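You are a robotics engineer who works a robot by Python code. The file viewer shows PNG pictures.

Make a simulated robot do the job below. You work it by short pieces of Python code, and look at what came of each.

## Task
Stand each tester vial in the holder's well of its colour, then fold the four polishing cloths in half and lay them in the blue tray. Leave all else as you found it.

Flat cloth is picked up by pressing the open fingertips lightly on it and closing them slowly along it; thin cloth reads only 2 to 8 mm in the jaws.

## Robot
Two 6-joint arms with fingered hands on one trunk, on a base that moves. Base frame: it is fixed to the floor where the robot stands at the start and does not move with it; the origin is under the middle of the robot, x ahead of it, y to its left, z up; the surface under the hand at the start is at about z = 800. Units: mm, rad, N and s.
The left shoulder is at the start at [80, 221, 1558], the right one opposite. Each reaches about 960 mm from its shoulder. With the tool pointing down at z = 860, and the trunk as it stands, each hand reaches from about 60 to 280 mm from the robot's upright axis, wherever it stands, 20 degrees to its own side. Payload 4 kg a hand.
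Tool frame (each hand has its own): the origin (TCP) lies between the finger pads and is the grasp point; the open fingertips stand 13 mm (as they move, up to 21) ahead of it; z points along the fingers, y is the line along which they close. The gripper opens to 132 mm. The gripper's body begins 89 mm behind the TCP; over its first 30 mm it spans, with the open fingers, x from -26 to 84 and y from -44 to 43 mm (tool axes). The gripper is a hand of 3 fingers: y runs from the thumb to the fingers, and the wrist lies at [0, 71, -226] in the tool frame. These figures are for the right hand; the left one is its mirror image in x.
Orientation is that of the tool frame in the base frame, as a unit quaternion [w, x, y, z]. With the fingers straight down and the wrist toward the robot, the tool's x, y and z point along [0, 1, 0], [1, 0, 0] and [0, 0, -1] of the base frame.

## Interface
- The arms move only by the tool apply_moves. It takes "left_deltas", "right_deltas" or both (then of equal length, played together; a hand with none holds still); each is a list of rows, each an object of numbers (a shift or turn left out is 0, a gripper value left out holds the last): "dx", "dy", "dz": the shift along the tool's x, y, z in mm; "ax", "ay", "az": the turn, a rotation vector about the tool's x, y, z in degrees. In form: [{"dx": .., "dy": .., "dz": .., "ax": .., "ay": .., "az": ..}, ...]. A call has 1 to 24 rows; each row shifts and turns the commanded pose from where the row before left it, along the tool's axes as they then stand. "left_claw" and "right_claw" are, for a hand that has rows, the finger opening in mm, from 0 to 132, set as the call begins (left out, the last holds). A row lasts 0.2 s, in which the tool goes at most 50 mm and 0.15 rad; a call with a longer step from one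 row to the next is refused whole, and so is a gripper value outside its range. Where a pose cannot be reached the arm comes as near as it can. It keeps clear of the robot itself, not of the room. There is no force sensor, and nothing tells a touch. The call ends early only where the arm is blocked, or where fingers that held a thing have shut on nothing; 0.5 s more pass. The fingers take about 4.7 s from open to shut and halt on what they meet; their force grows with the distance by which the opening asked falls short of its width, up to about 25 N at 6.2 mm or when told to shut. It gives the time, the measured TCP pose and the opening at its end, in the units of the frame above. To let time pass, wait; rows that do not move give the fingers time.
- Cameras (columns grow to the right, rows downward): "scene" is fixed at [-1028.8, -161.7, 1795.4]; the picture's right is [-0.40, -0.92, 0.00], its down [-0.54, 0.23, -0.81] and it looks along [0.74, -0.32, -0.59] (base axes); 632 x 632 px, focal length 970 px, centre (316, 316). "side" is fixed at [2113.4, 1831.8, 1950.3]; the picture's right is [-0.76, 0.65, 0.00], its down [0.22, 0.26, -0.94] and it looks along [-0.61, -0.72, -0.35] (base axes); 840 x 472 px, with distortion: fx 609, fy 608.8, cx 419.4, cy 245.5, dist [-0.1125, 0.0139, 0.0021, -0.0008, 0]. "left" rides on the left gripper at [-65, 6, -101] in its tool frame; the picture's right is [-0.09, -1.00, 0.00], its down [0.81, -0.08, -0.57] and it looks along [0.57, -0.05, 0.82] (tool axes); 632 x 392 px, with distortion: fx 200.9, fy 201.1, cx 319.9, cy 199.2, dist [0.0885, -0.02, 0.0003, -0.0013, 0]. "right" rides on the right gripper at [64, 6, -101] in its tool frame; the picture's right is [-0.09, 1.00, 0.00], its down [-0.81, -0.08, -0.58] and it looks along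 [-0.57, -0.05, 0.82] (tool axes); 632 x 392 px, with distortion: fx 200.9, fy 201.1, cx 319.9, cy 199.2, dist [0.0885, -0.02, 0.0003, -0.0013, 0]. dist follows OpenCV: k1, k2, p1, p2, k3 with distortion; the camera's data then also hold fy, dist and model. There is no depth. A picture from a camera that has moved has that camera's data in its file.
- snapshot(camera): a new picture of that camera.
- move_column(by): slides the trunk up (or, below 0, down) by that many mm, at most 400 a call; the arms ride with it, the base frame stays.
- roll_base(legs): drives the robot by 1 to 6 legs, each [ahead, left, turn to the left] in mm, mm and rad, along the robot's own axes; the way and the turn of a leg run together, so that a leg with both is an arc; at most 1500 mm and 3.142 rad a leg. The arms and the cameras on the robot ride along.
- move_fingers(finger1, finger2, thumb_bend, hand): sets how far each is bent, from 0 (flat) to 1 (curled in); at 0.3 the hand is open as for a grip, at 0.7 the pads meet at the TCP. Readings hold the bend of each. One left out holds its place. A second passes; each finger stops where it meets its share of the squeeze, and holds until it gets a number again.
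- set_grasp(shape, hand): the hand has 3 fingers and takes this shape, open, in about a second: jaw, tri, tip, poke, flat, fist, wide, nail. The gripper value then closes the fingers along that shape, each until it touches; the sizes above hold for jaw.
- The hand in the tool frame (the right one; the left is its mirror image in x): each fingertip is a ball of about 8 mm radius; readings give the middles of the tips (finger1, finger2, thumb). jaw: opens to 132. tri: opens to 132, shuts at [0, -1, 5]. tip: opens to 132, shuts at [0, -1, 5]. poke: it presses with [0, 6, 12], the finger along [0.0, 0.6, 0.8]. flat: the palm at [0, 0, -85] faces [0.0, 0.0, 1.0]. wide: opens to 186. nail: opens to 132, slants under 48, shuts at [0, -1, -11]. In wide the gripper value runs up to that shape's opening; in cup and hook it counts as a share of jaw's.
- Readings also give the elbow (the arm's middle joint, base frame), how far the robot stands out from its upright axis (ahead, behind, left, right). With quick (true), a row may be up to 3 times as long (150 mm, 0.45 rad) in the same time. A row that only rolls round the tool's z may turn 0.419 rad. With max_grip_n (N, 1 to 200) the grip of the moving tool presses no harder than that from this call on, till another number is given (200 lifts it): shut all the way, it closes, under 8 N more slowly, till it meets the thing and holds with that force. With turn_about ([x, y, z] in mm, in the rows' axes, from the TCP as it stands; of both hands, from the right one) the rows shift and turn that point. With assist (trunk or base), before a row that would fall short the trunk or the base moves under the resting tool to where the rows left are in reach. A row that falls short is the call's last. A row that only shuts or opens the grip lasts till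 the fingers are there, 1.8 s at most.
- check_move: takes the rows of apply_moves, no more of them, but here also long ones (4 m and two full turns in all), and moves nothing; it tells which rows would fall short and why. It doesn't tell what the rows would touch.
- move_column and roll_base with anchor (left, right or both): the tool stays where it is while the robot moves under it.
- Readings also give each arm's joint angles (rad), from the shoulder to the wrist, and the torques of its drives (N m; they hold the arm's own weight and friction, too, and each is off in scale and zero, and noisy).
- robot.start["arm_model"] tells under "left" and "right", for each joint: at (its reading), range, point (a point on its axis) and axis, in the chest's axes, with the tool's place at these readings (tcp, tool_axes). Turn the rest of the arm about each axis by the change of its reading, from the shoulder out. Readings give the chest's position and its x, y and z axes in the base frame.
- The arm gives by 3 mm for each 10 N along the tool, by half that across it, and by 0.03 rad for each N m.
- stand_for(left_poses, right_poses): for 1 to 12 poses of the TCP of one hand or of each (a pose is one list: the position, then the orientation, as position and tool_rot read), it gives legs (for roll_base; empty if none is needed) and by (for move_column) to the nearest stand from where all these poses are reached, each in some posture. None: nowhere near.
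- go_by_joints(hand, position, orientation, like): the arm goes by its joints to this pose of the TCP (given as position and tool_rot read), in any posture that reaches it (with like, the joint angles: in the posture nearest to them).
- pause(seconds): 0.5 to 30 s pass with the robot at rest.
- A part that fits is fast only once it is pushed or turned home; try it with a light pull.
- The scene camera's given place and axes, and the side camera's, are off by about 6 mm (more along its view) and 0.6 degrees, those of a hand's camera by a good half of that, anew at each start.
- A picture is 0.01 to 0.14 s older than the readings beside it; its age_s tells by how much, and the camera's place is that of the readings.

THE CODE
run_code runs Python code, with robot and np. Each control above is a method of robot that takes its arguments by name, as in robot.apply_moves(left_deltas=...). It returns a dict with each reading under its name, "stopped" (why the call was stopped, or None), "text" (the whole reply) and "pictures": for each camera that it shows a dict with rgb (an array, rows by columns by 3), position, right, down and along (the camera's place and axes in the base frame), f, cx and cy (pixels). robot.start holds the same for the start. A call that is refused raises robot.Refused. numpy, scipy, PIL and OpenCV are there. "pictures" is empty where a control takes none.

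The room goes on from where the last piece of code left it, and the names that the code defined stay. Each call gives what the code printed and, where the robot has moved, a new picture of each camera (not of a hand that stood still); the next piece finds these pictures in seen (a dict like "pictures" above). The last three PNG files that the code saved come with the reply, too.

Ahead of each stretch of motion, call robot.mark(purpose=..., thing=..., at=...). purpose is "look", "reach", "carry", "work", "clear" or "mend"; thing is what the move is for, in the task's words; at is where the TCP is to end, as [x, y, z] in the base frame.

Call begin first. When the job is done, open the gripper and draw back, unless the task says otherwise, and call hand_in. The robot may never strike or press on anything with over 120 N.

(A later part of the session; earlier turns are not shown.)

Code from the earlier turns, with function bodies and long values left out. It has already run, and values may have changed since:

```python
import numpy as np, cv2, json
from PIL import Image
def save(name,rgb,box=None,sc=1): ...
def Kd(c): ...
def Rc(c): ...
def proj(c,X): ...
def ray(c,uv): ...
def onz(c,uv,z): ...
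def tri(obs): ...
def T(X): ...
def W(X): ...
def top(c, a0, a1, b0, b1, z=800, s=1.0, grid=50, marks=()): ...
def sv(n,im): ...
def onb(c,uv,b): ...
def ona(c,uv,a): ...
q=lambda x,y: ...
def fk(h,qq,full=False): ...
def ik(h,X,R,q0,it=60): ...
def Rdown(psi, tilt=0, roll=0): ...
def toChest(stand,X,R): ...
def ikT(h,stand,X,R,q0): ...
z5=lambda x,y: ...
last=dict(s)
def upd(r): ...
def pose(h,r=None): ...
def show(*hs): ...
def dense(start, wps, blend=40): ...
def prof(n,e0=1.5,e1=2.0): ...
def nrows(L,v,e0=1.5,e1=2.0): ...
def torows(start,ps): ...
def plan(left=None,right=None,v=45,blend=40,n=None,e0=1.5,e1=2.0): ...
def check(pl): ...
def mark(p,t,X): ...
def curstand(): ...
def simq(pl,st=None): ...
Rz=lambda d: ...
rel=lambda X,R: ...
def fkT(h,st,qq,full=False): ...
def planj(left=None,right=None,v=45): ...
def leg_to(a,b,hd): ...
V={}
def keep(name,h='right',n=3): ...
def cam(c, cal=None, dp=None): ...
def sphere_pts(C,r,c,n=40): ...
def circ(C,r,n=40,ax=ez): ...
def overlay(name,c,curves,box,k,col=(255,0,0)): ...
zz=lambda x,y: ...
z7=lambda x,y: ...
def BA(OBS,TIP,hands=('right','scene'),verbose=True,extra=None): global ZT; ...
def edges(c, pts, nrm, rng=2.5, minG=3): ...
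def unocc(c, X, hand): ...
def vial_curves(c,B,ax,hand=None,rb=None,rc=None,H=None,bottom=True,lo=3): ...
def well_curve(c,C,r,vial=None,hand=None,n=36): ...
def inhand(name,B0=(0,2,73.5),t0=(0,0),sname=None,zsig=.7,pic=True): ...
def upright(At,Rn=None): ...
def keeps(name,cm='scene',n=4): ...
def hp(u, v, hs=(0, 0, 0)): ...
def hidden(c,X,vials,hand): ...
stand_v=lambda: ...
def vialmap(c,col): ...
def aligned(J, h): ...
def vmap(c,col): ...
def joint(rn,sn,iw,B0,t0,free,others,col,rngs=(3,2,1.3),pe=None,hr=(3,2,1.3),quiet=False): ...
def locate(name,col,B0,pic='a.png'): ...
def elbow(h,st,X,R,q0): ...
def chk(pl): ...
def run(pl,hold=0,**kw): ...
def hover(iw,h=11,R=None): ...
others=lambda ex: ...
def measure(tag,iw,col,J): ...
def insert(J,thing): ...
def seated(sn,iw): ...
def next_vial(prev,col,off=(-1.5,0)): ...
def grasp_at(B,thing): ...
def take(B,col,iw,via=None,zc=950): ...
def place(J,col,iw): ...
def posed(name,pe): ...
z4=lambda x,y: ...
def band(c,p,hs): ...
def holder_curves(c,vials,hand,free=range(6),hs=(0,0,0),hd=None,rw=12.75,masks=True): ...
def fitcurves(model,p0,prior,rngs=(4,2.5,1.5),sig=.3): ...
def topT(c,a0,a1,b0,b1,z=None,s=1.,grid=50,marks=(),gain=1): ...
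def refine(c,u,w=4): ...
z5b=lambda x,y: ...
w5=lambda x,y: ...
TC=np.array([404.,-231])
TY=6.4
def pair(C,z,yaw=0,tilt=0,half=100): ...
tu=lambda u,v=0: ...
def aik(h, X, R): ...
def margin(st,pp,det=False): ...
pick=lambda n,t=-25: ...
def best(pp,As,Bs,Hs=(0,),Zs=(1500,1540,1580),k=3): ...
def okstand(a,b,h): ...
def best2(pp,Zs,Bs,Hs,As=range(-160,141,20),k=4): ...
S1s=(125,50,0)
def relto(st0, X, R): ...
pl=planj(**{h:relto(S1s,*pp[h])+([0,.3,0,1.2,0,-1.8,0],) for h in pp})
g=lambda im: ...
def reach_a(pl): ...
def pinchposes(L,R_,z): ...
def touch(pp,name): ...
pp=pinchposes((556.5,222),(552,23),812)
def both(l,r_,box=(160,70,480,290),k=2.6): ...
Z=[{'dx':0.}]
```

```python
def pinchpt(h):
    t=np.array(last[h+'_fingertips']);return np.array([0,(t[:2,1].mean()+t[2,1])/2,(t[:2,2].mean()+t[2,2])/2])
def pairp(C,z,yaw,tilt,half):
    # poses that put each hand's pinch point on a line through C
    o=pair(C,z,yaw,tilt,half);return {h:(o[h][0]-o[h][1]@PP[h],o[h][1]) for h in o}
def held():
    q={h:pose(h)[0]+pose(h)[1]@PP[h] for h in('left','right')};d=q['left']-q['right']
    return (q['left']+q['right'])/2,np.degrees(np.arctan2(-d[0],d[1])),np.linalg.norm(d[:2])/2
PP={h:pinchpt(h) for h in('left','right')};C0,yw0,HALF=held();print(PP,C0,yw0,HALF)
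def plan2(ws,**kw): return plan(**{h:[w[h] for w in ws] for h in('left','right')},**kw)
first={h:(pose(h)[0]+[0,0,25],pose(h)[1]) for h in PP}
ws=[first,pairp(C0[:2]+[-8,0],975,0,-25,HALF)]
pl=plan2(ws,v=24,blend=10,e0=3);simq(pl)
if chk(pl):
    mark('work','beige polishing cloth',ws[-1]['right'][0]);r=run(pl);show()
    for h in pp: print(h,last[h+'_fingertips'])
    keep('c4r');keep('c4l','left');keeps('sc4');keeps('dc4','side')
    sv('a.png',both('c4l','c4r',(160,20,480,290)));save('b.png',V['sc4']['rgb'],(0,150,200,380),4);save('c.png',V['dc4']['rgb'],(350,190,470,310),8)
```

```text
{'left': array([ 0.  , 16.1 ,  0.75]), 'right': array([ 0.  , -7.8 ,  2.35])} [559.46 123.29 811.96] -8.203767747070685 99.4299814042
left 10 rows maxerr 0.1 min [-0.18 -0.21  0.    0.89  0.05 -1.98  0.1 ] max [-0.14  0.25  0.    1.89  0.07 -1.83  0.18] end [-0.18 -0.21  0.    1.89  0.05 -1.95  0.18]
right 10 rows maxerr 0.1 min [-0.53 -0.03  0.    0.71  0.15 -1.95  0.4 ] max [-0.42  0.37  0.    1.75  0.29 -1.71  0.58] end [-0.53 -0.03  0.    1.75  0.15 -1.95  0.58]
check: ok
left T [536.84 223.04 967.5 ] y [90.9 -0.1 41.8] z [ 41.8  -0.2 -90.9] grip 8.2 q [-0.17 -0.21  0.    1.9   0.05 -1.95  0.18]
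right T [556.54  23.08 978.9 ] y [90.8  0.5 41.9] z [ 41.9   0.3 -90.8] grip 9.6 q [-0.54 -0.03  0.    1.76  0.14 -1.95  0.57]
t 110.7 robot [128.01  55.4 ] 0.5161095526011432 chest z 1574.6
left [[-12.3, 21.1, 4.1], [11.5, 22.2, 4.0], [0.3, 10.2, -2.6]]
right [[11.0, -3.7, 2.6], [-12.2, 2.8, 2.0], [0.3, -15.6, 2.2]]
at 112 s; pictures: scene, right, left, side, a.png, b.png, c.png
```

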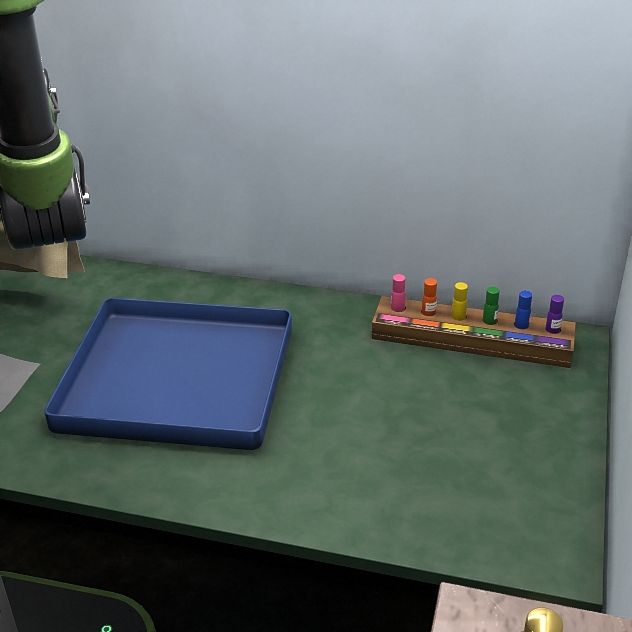

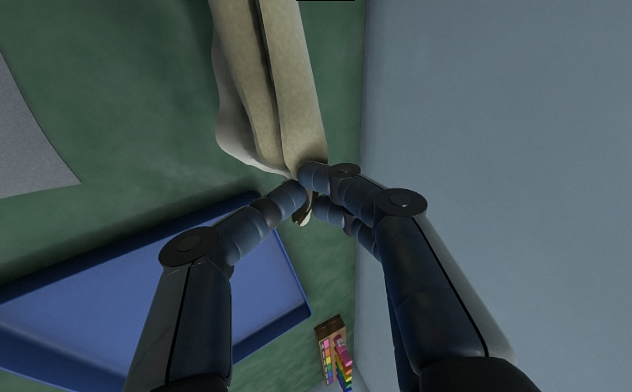

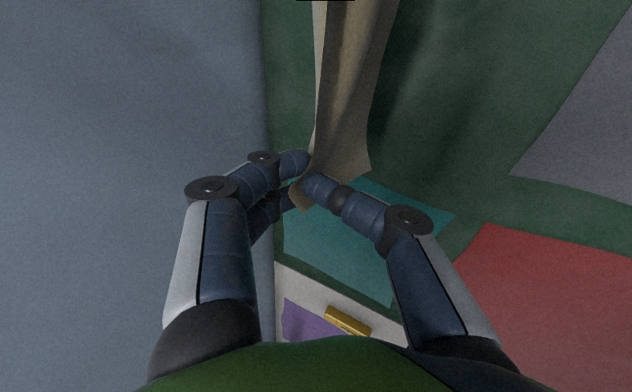

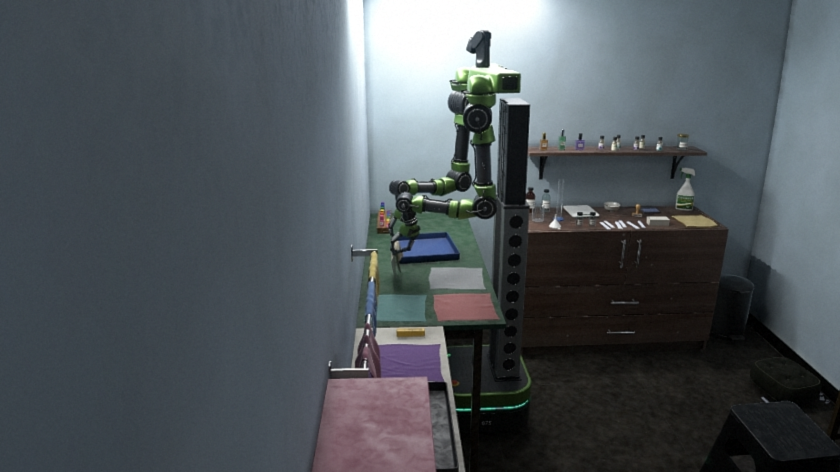

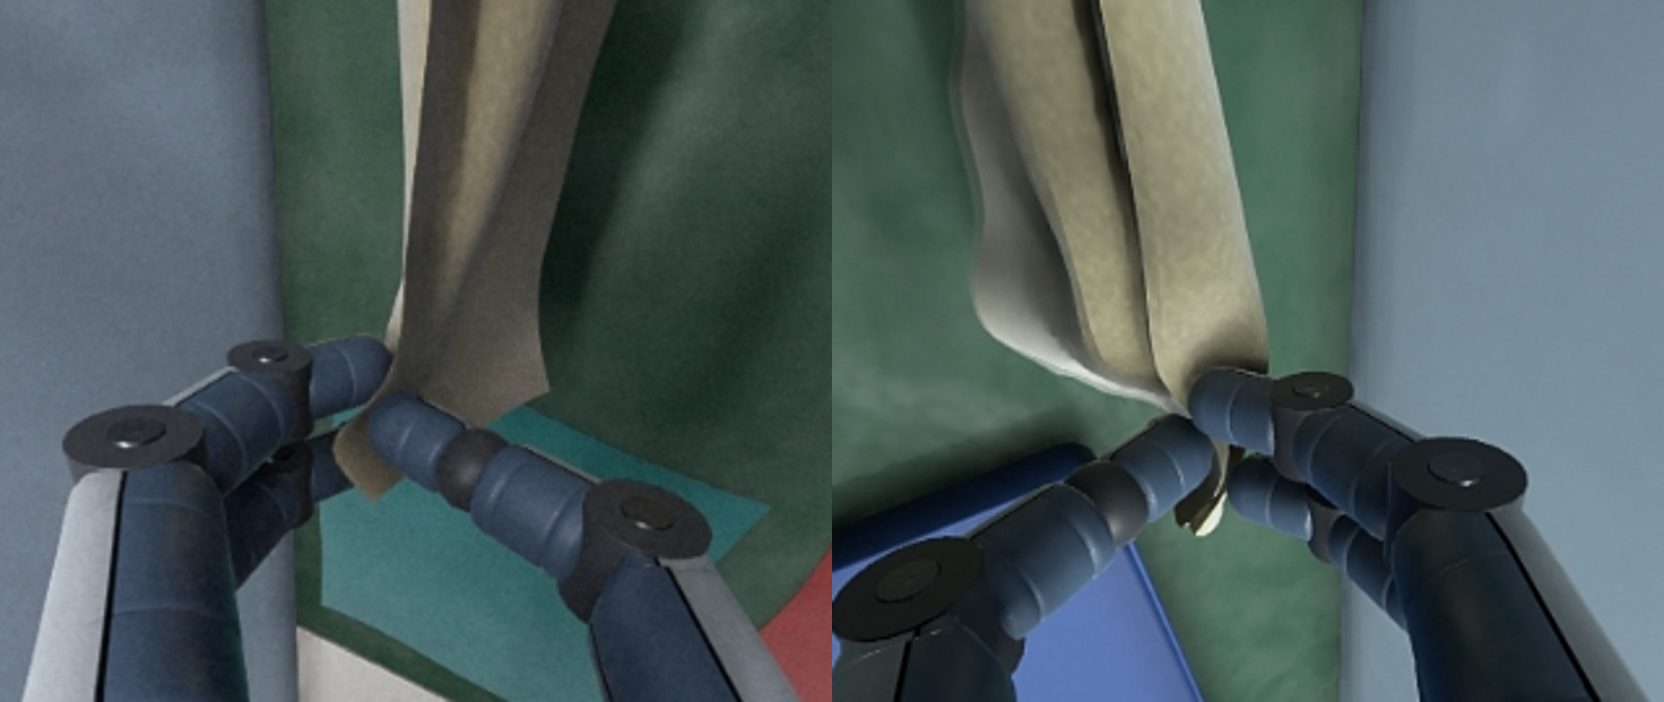

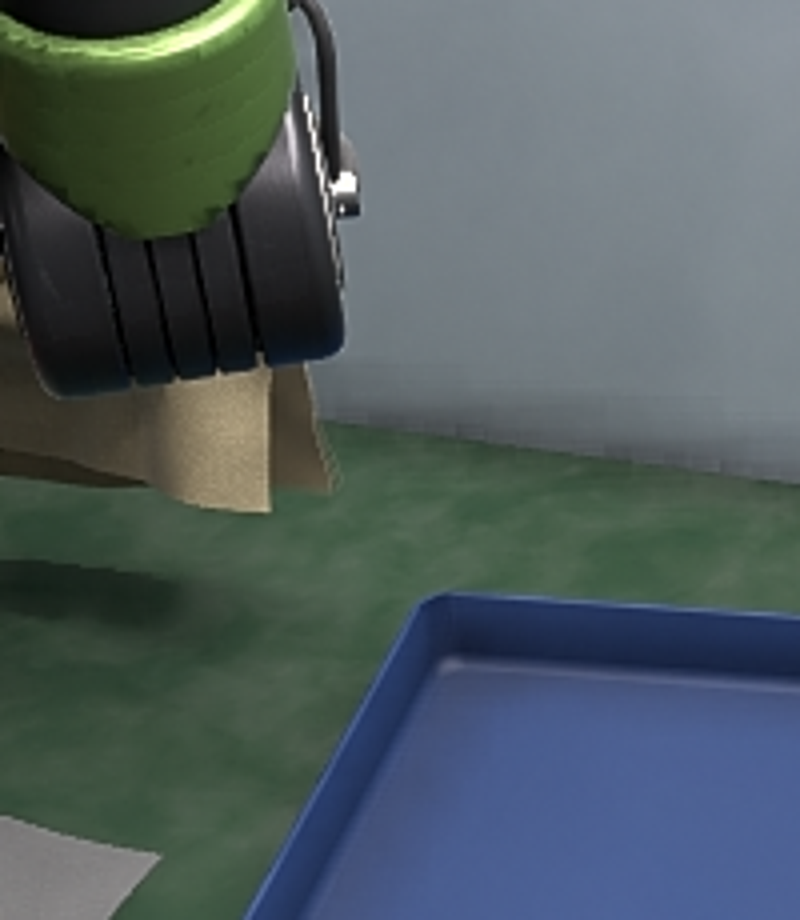

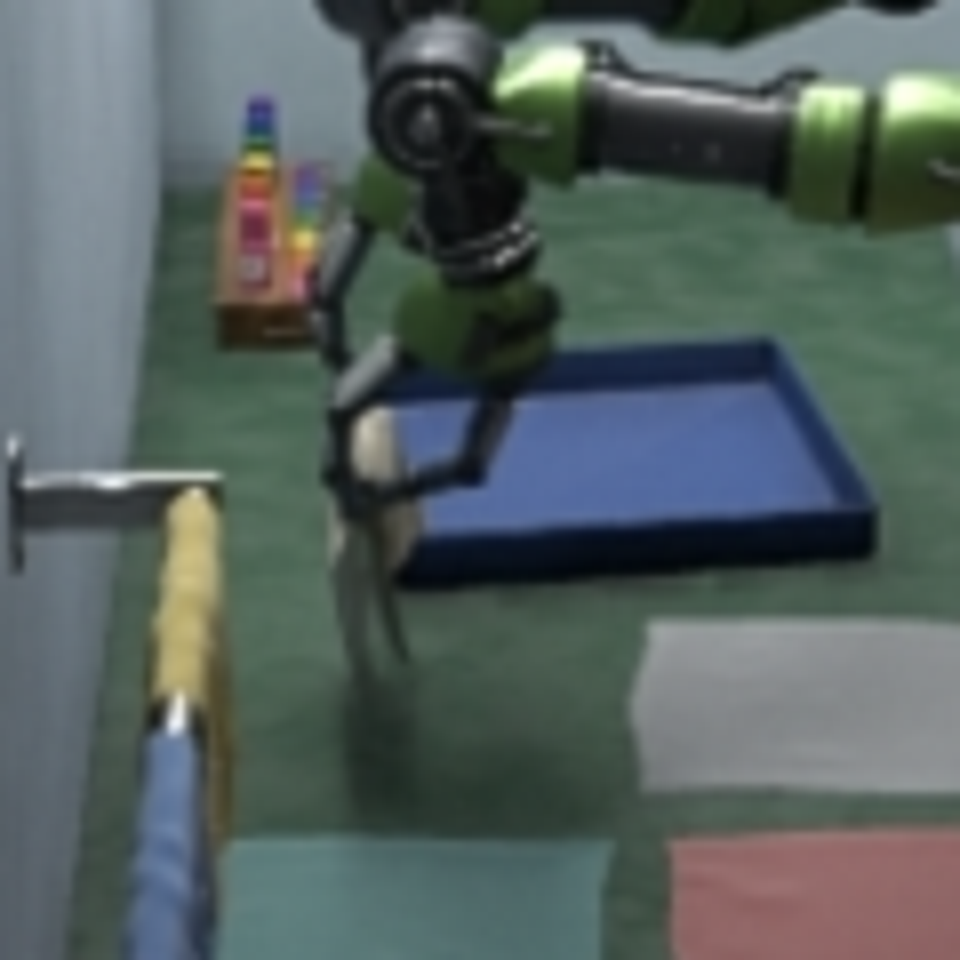

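```python
D=cam(V['dc4']);z8=lambda x,y:(350+(x+.5)/8-.5,190+(y+.5)/8-.5)
onbT=lambda c,uv,b:(lambda v:c['position']+v*np.asarray((b-c['position'][1])/v[...,1])[...,None])(ray(c,uv))
print('left hem',onbT(D,[z8(362,692),z8(406,662)],249))
print('right hem',onbT(cam(V['sc4']),[(67.5,278),(83,272.5)],-2))
lay=lambda u,z,t,v=0:pairp(tu(u,v),z,TY,t,HALF+1)
ws=[lay(135,972,-25,40),lay(122,945,-25),lay(90,908,-22),lay(10,886,-16)]
pl=plan2(ws,v=32,blend=[30,15,15,0],e0=2.5,e1=1);simq(pl)
if chk(pl):
    mark('carry','beige polishing cloth',lay(-85,832,-4)['right'][0]);r=run(pl);show()
    keep('c5r');keep('c5l','left');keeps('sc5');keeps('dc5','side')
    sv('a.png',both('c5l','c5r',(160,20,480,290)));save('b.png',V['sc5']['rgb'],(20,230,320,460),4);save('c.png',V['dc5']['rgb'],(370,180,490,290),8)
```

```text
left hem [[555.87 249.   868.02]
 [531.13 249.   885.65]]
right hem [[508.75  -2.   887.4 ]
 [562.33  -2.   864.3 ]]
left 17 rows maxerr 0.3 min [-1.15 -0.2   0.    1.17  0.06 -1.95  0.21] max [-0.21  0.27  0.    1.88  0.4  -1.53  1.21] end [-1.15  0.22  0.    1.17  0.4  -1.53  1.21]
right 17 rows maxerr 0.2 min [-0.51 -0.25  0.    1.69 -0.28 -1.98 -0.74] max [ 0.62 -0.04  0.    1.9   0.14 -1.77  0.55] end [ 0.62 -0.25  0.    1.71 -0.28 -1.77 -0.74]
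check: ok
left T [ 387.59 -133.53  881.  ] y [95.5 11.  27.4] z [ 27.2   3.3 -96.2] grip 8.2 q [-1.14  0.21  0.    1.18  0.4  -1.53  1.21]
right T [ 431.47 -329.91  890.5 ] y [95.5 10.4 27.9] z [ 27.8   2.9 -96. ] grip 9.6 q [ 0.61 -0.25  0.    1.72 -0.28 -1.77 -0.73]
t 116.8 robot [128.01  55.4 ] 0.5734053321142255 chest z 1574.6
at 117 s; pictures: scene, right, left, side, a.png, b.png, c.png
```

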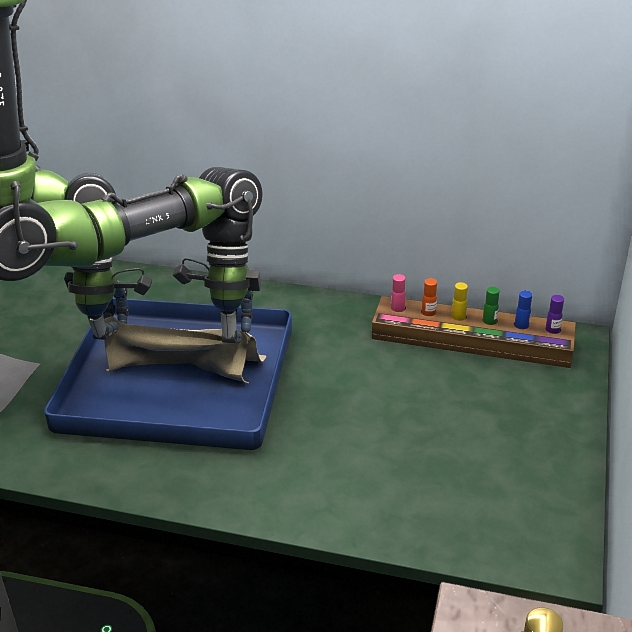

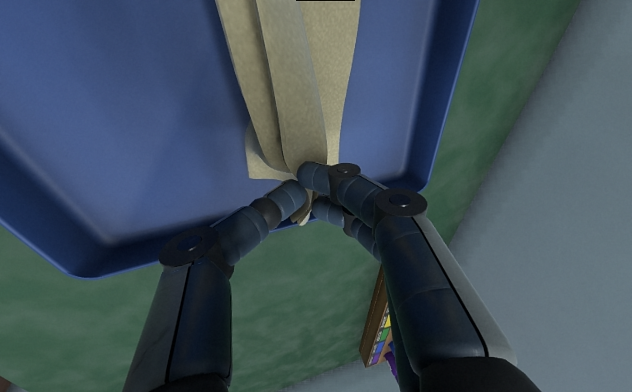

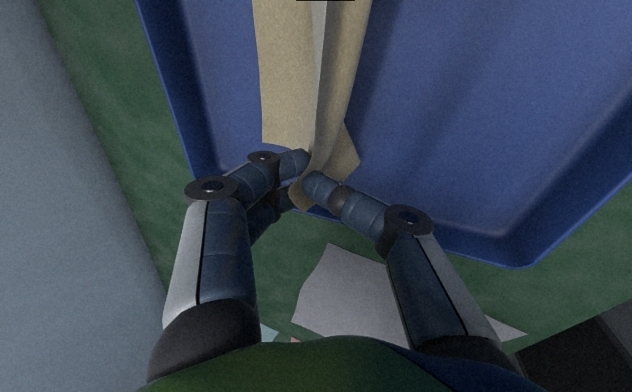

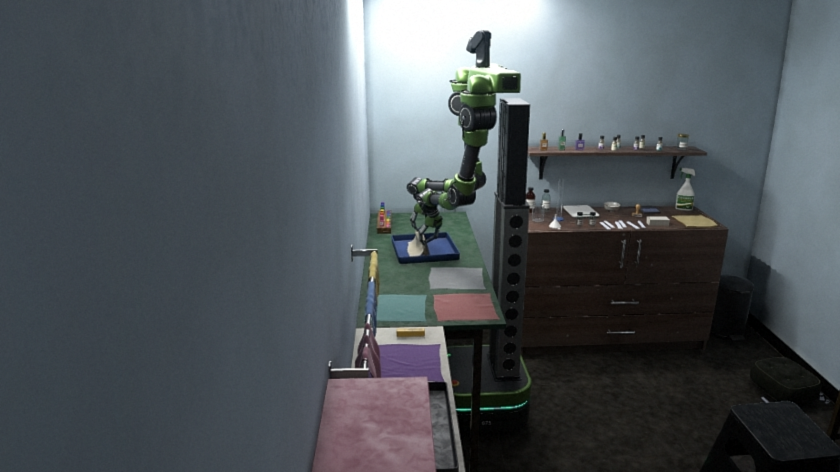

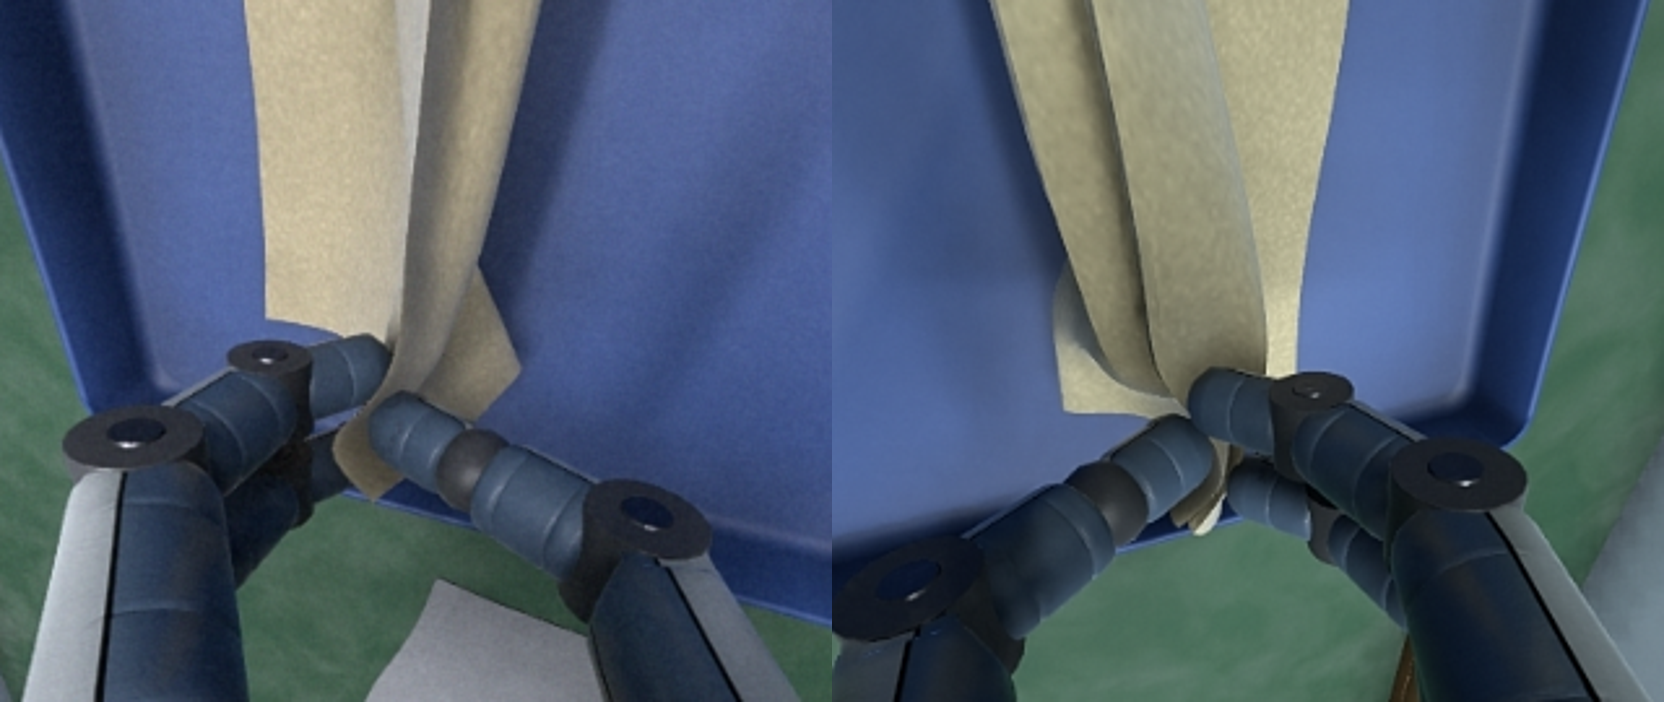

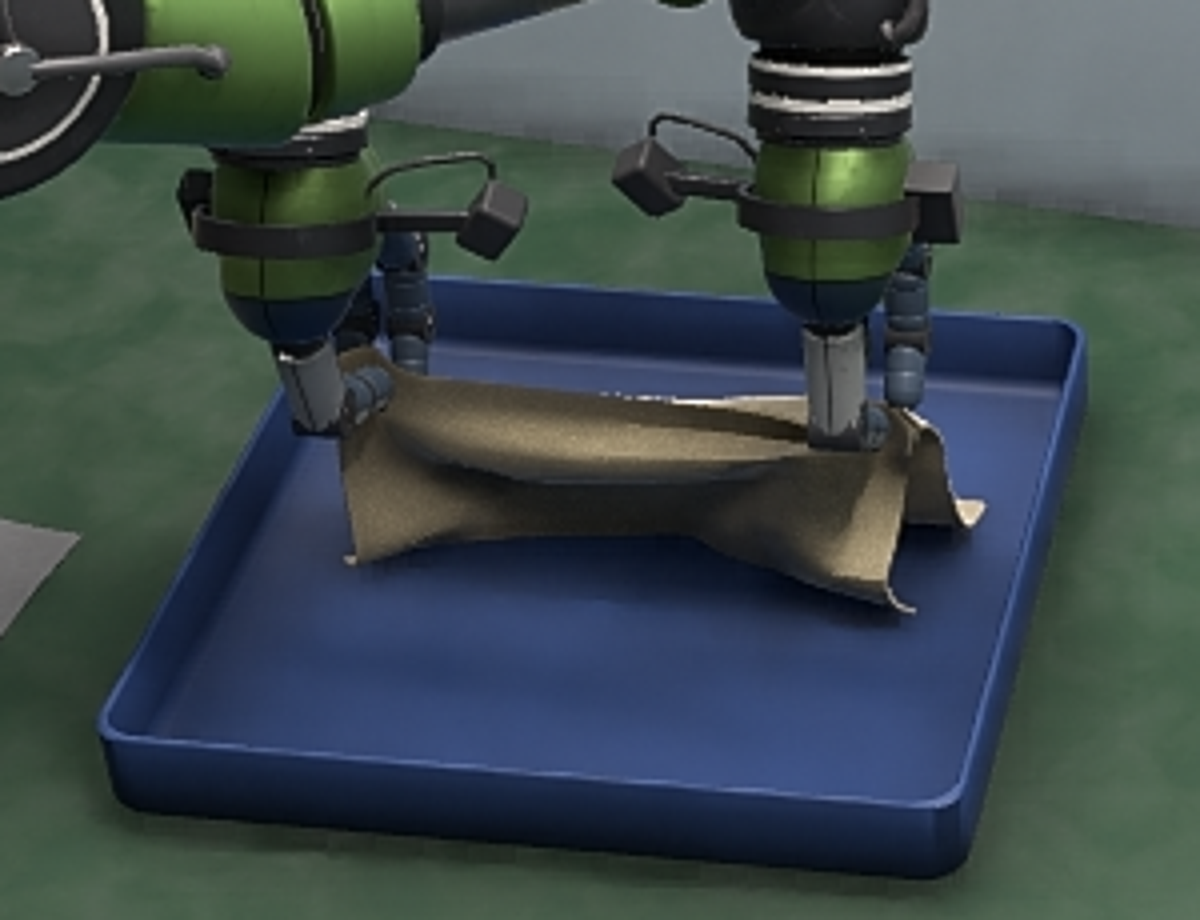

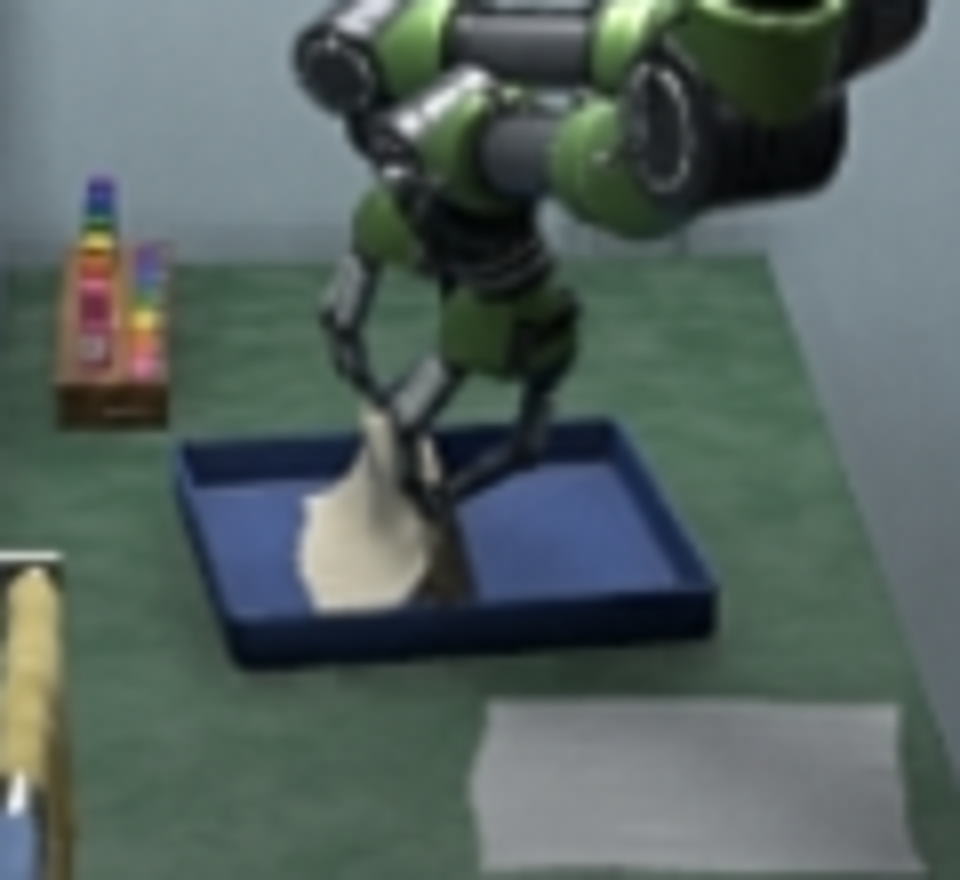

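```python
ws=[lay(-10,874,-14),lay(-50,864,-10)]
pl=plan2(ws,v=25,blend=10,e0=1,e1=1);simq(pl)
def look(tag,sbox=(20,260,320,460),dbox=(370,180,490,290)):
    keep(tag+'r',n=2);keep(tag+'l','left',n=3);keeps('s'+tag,n=2);keeps('d'+tag,'side',n=2)
    sv('a.png',both(tag+'l',tag+'r',(160,20,480,290)));save('b.png',V['s'+tag]['rgb'],sbox,4.5);save('c.png',V['d'+tag]['rgb'],dbox,7)
if chk(pl):
    r=run(pl);show();look('c6')
```

```text
left 4 rows maxerr 0.2 min [-1.22  0.21  0.    1.12  0.42 -1.52  1.21] max [-1.16  0.22  0.    1.15  0.51 -1.48  1.24] end [-1.22  0.21  0.    1.12  0.51 -1.48  1.24]
right 4 rows maxerr 0.2 min [ 0.64 -0.3   0.    1.67 -0.38 -1.76 -0.81] max [ 0.72 -0.26  0.    1.69 -0.3  -1.74 -0.75] end [ 0.72 -0.3   0.    1.67 -0.38 -1.74 -0.81]
check: ok
left T [ 327.13 -138.49  862.  ] y [97.8 10.9 17.9] z [ 17.7   2.4 -98.4] grip 8.2 q [-1.22  0.2   0.    1.13  0.5  -1.48  1.25]
right T [ 372.42 -334.91  867.5 ] y [97.8 10.7 17.7] z [ 17.7   1.7 -98.4] grip 9.6 q [ 0.7  -0.3   0.    1.68 -0.37 -1.74 -0.8 ]
t 118.2 robot [128.01  55.4 ] 0.5734053321142255 chest z 1574.6
at 118 s; pictures: scene, right, left, side, a.png, b.png, c.png
```

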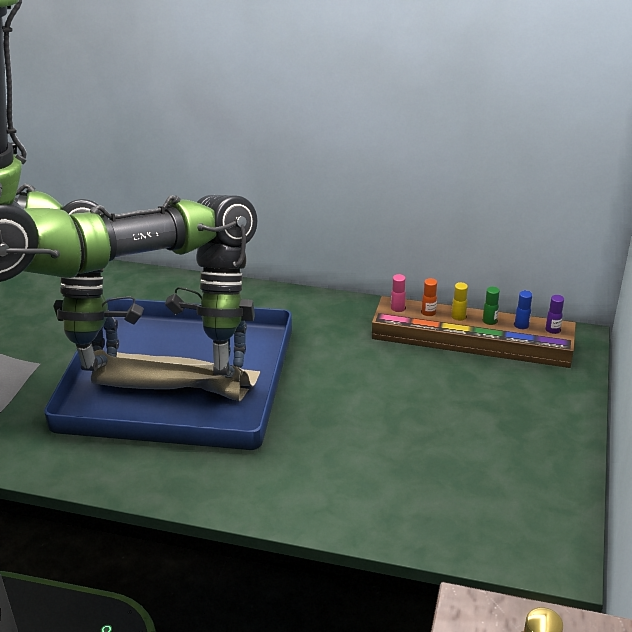

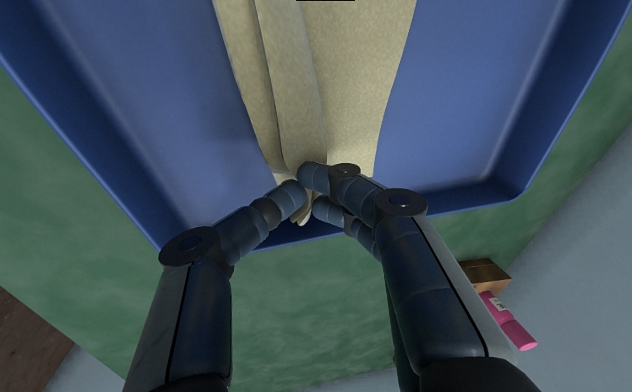

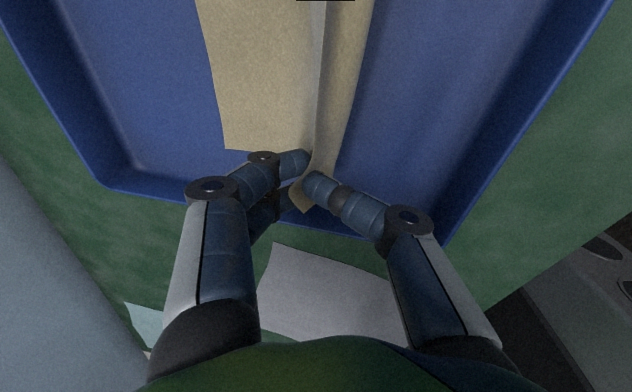

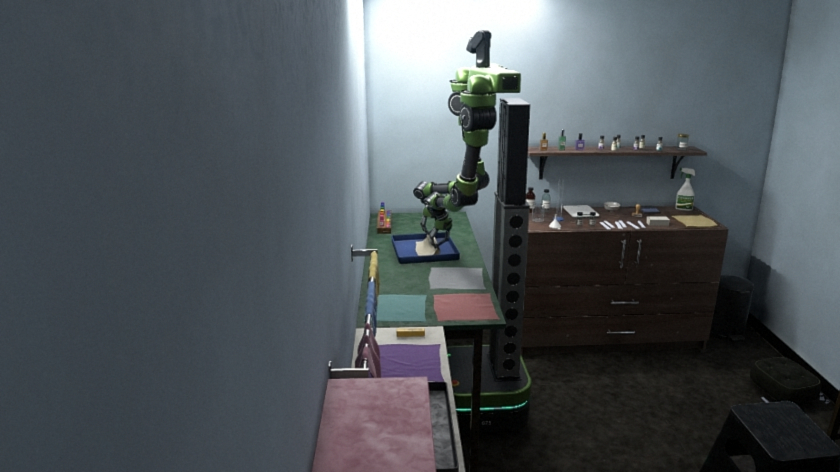

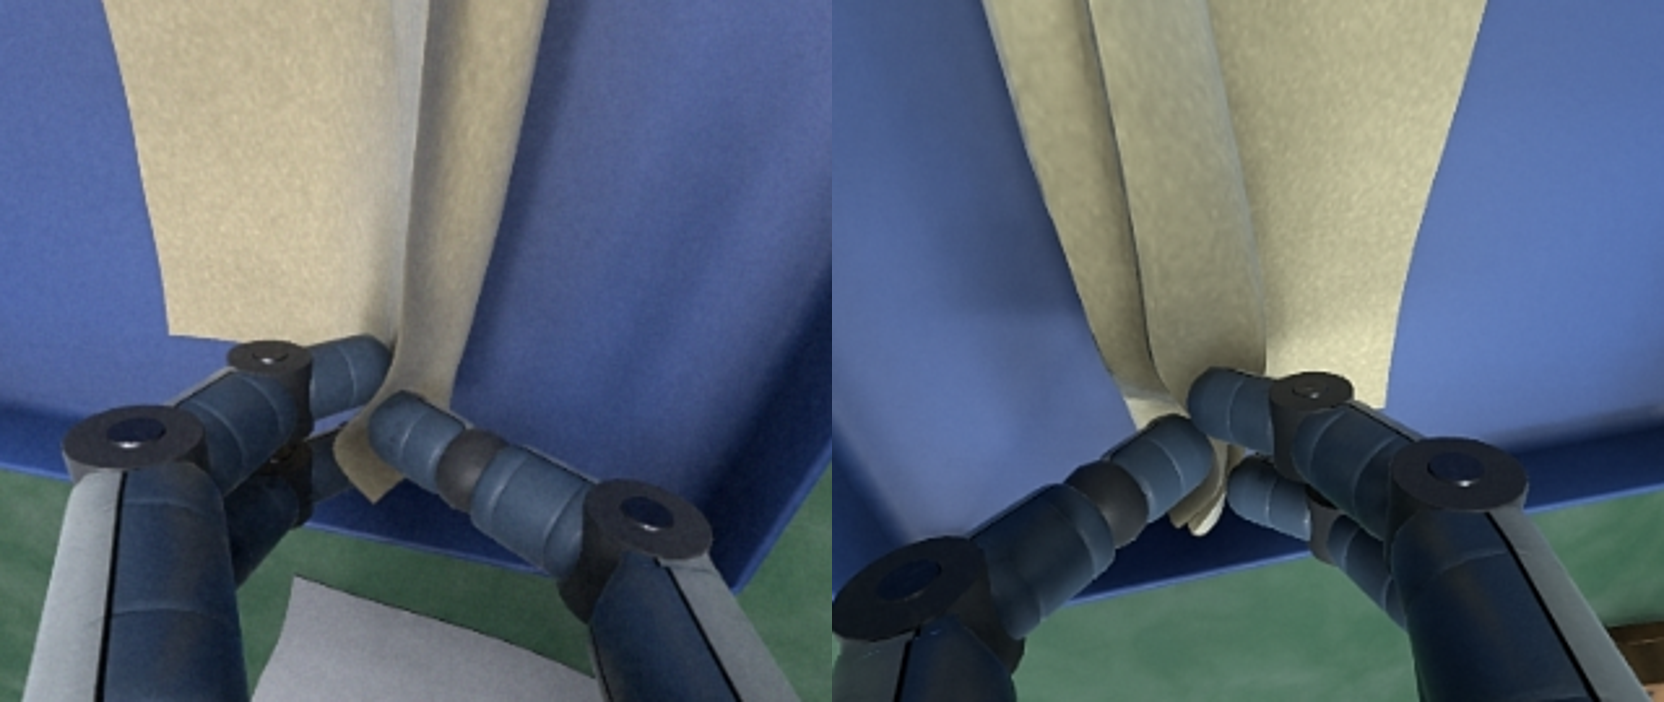

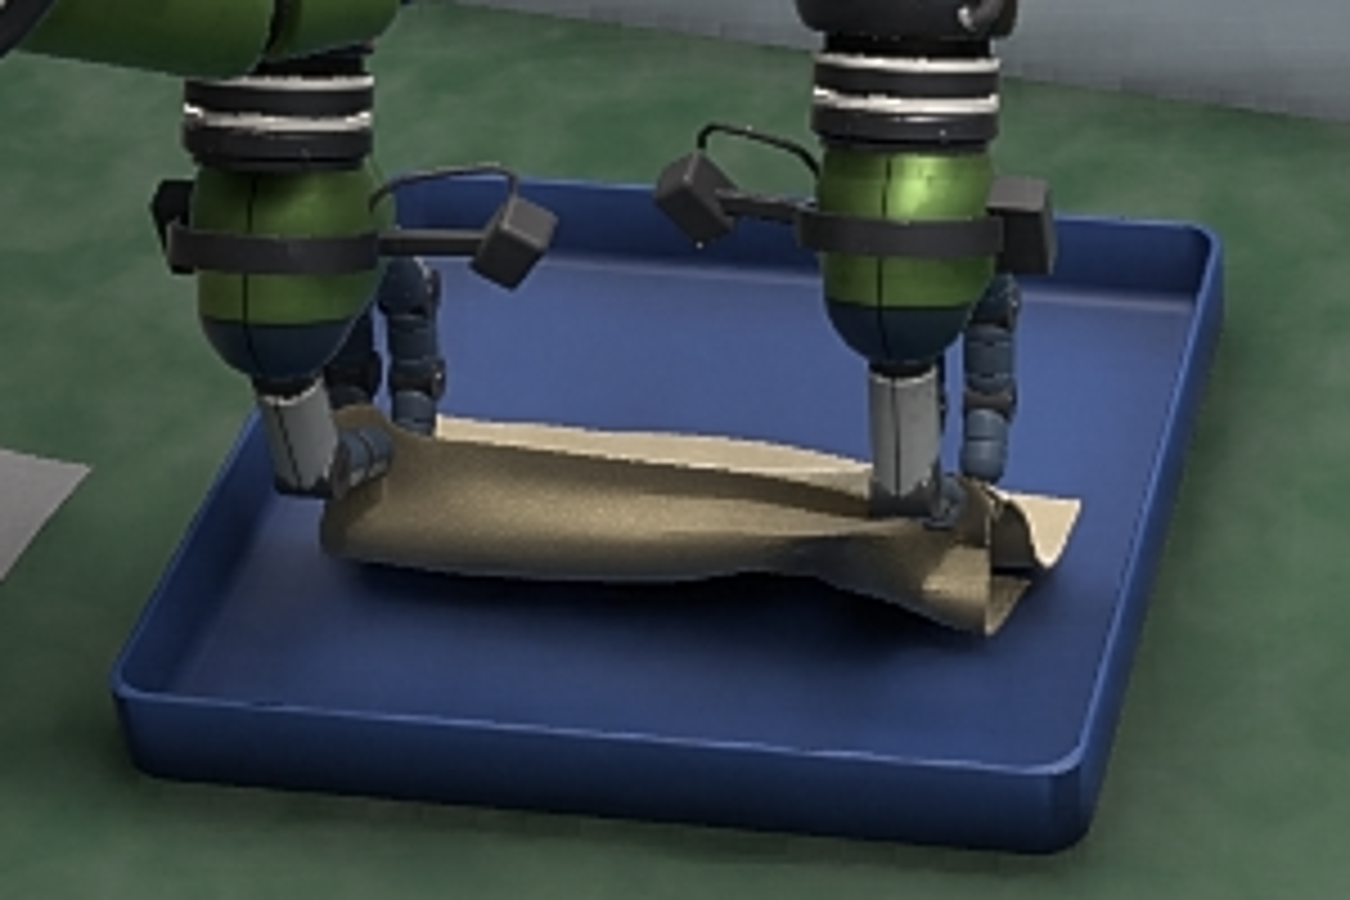

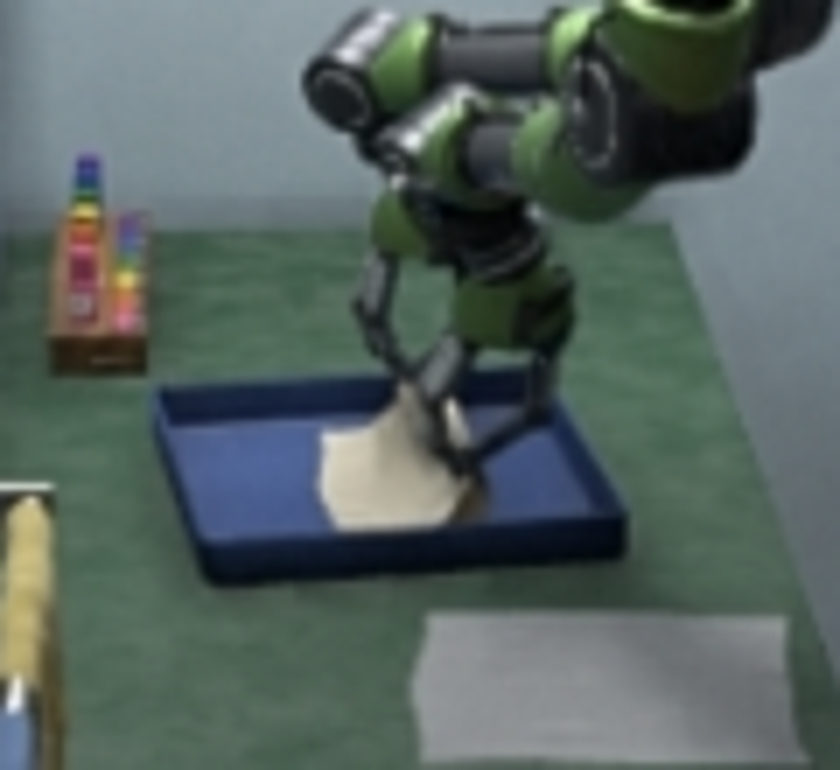

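```python
UV=lambda X:np.c_[(np.atleast_2d(X)[:,:2]-TC)@Rz(TY)[:2,:2],np.atleast_2d(X)[:,2]].round(1)
zs=lambda x,y,box=(20,260),k=4.5:(box[0]+(x+.5)/k-.5,box[1]+(y+.5)/k-.5)
zb=lambda x,y,o=0:(160+(x-o+.5)/2.6-.5,20+(y+.5)/2.6-.5)
S=cam(V['sc6'])
print('top hem right',UV(tri([(S,np.array(zs(1080,500))),(cam(V['c6r']),np.array(zb(1386,408,832)))])[0]))
print('bottom hem right',UV(onz(S,zs(1030,582),805)))
print('top hem left',UV(onz(cam(V['c6l']),zb(170,335),806)))
print('rim',UV(onz(S,[zs(200,704),zs(1000,770),zs(700,195),zs(1170,226),zs(1140,520),zs(190,560)],836.5)))
print(UV(held()[0]))
```

```text
top hem right [[  17.9 -132.5  806.1]]
bottom hem right [[ -27.4 -122.9  805. ]]
top hem left [[ 37.1 116.  806. ]]
rim [[-157.   130.1  836.5]
 [-157.8 -139.2  836.5]
 [ 148.2   37.4  836.5]
 [ 148.2 -145.6  836.5]
 [ -26.8 -163.3  836.5]
 [ -85.7  158.7  836.5]]
[[-50.2   0.4 864. ]]
at 118 s; pictures: none, as the robot has not moved
```

```python
ws=[lay(-68,842,-5),lay(-92,830,-1),lay(-115,832,0)]
pl=plan2(ws,v=18,blend=8,e0=1,e1=1.5);simq(pl)
if chk(pl):
    r=run(pl);show();look('c7',sbox=(20,280,320,470))
```

```text
left 6 rows maxerr 0.3 min [-1.28  0.22  0.    0.92  0.54 -1.47  1.15] max [-1.22  0.26  0.    1.08  0.7  -1.4   1.22] end [-1.28  0.25  0.    0.94  0.7  -1.4   1.18]
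right 6 rows maxerr 0.3 min [ 0.71 -0.3   0.    1.52 -0.53 -1.74 -0.84] max [ 0.79 -0.27  0.    1.64 -0.4  -1.71 -0.79] end [ 0.79 -0.3   0.    1.54 -0.53 -1.71 -0.84]
check: ok
left T [ 262.58 -146.17  833.1 ] y [99.4 11.1 -0.1] z [  -0.1   -0.6 -100. ] grip 8.2 q [-1.27  0.23  0.    0.96  0.7  -1.4   1.18]
right T [ 308.88 -343.09  834.5 ] y [99.4 11.1 -0.2] z [  -0.3    0.3 -100. ] grip 9.6 q [ 0.78 -0.3   0.    1.55 -0.53 -1.72 -0.84]
t 119.9 robot [128.01  55.4 ] 0.5734053321142255 chest z 1574.6
at 120 s; pictures: scene, right, left, side, a.png, b.png, c.png
```

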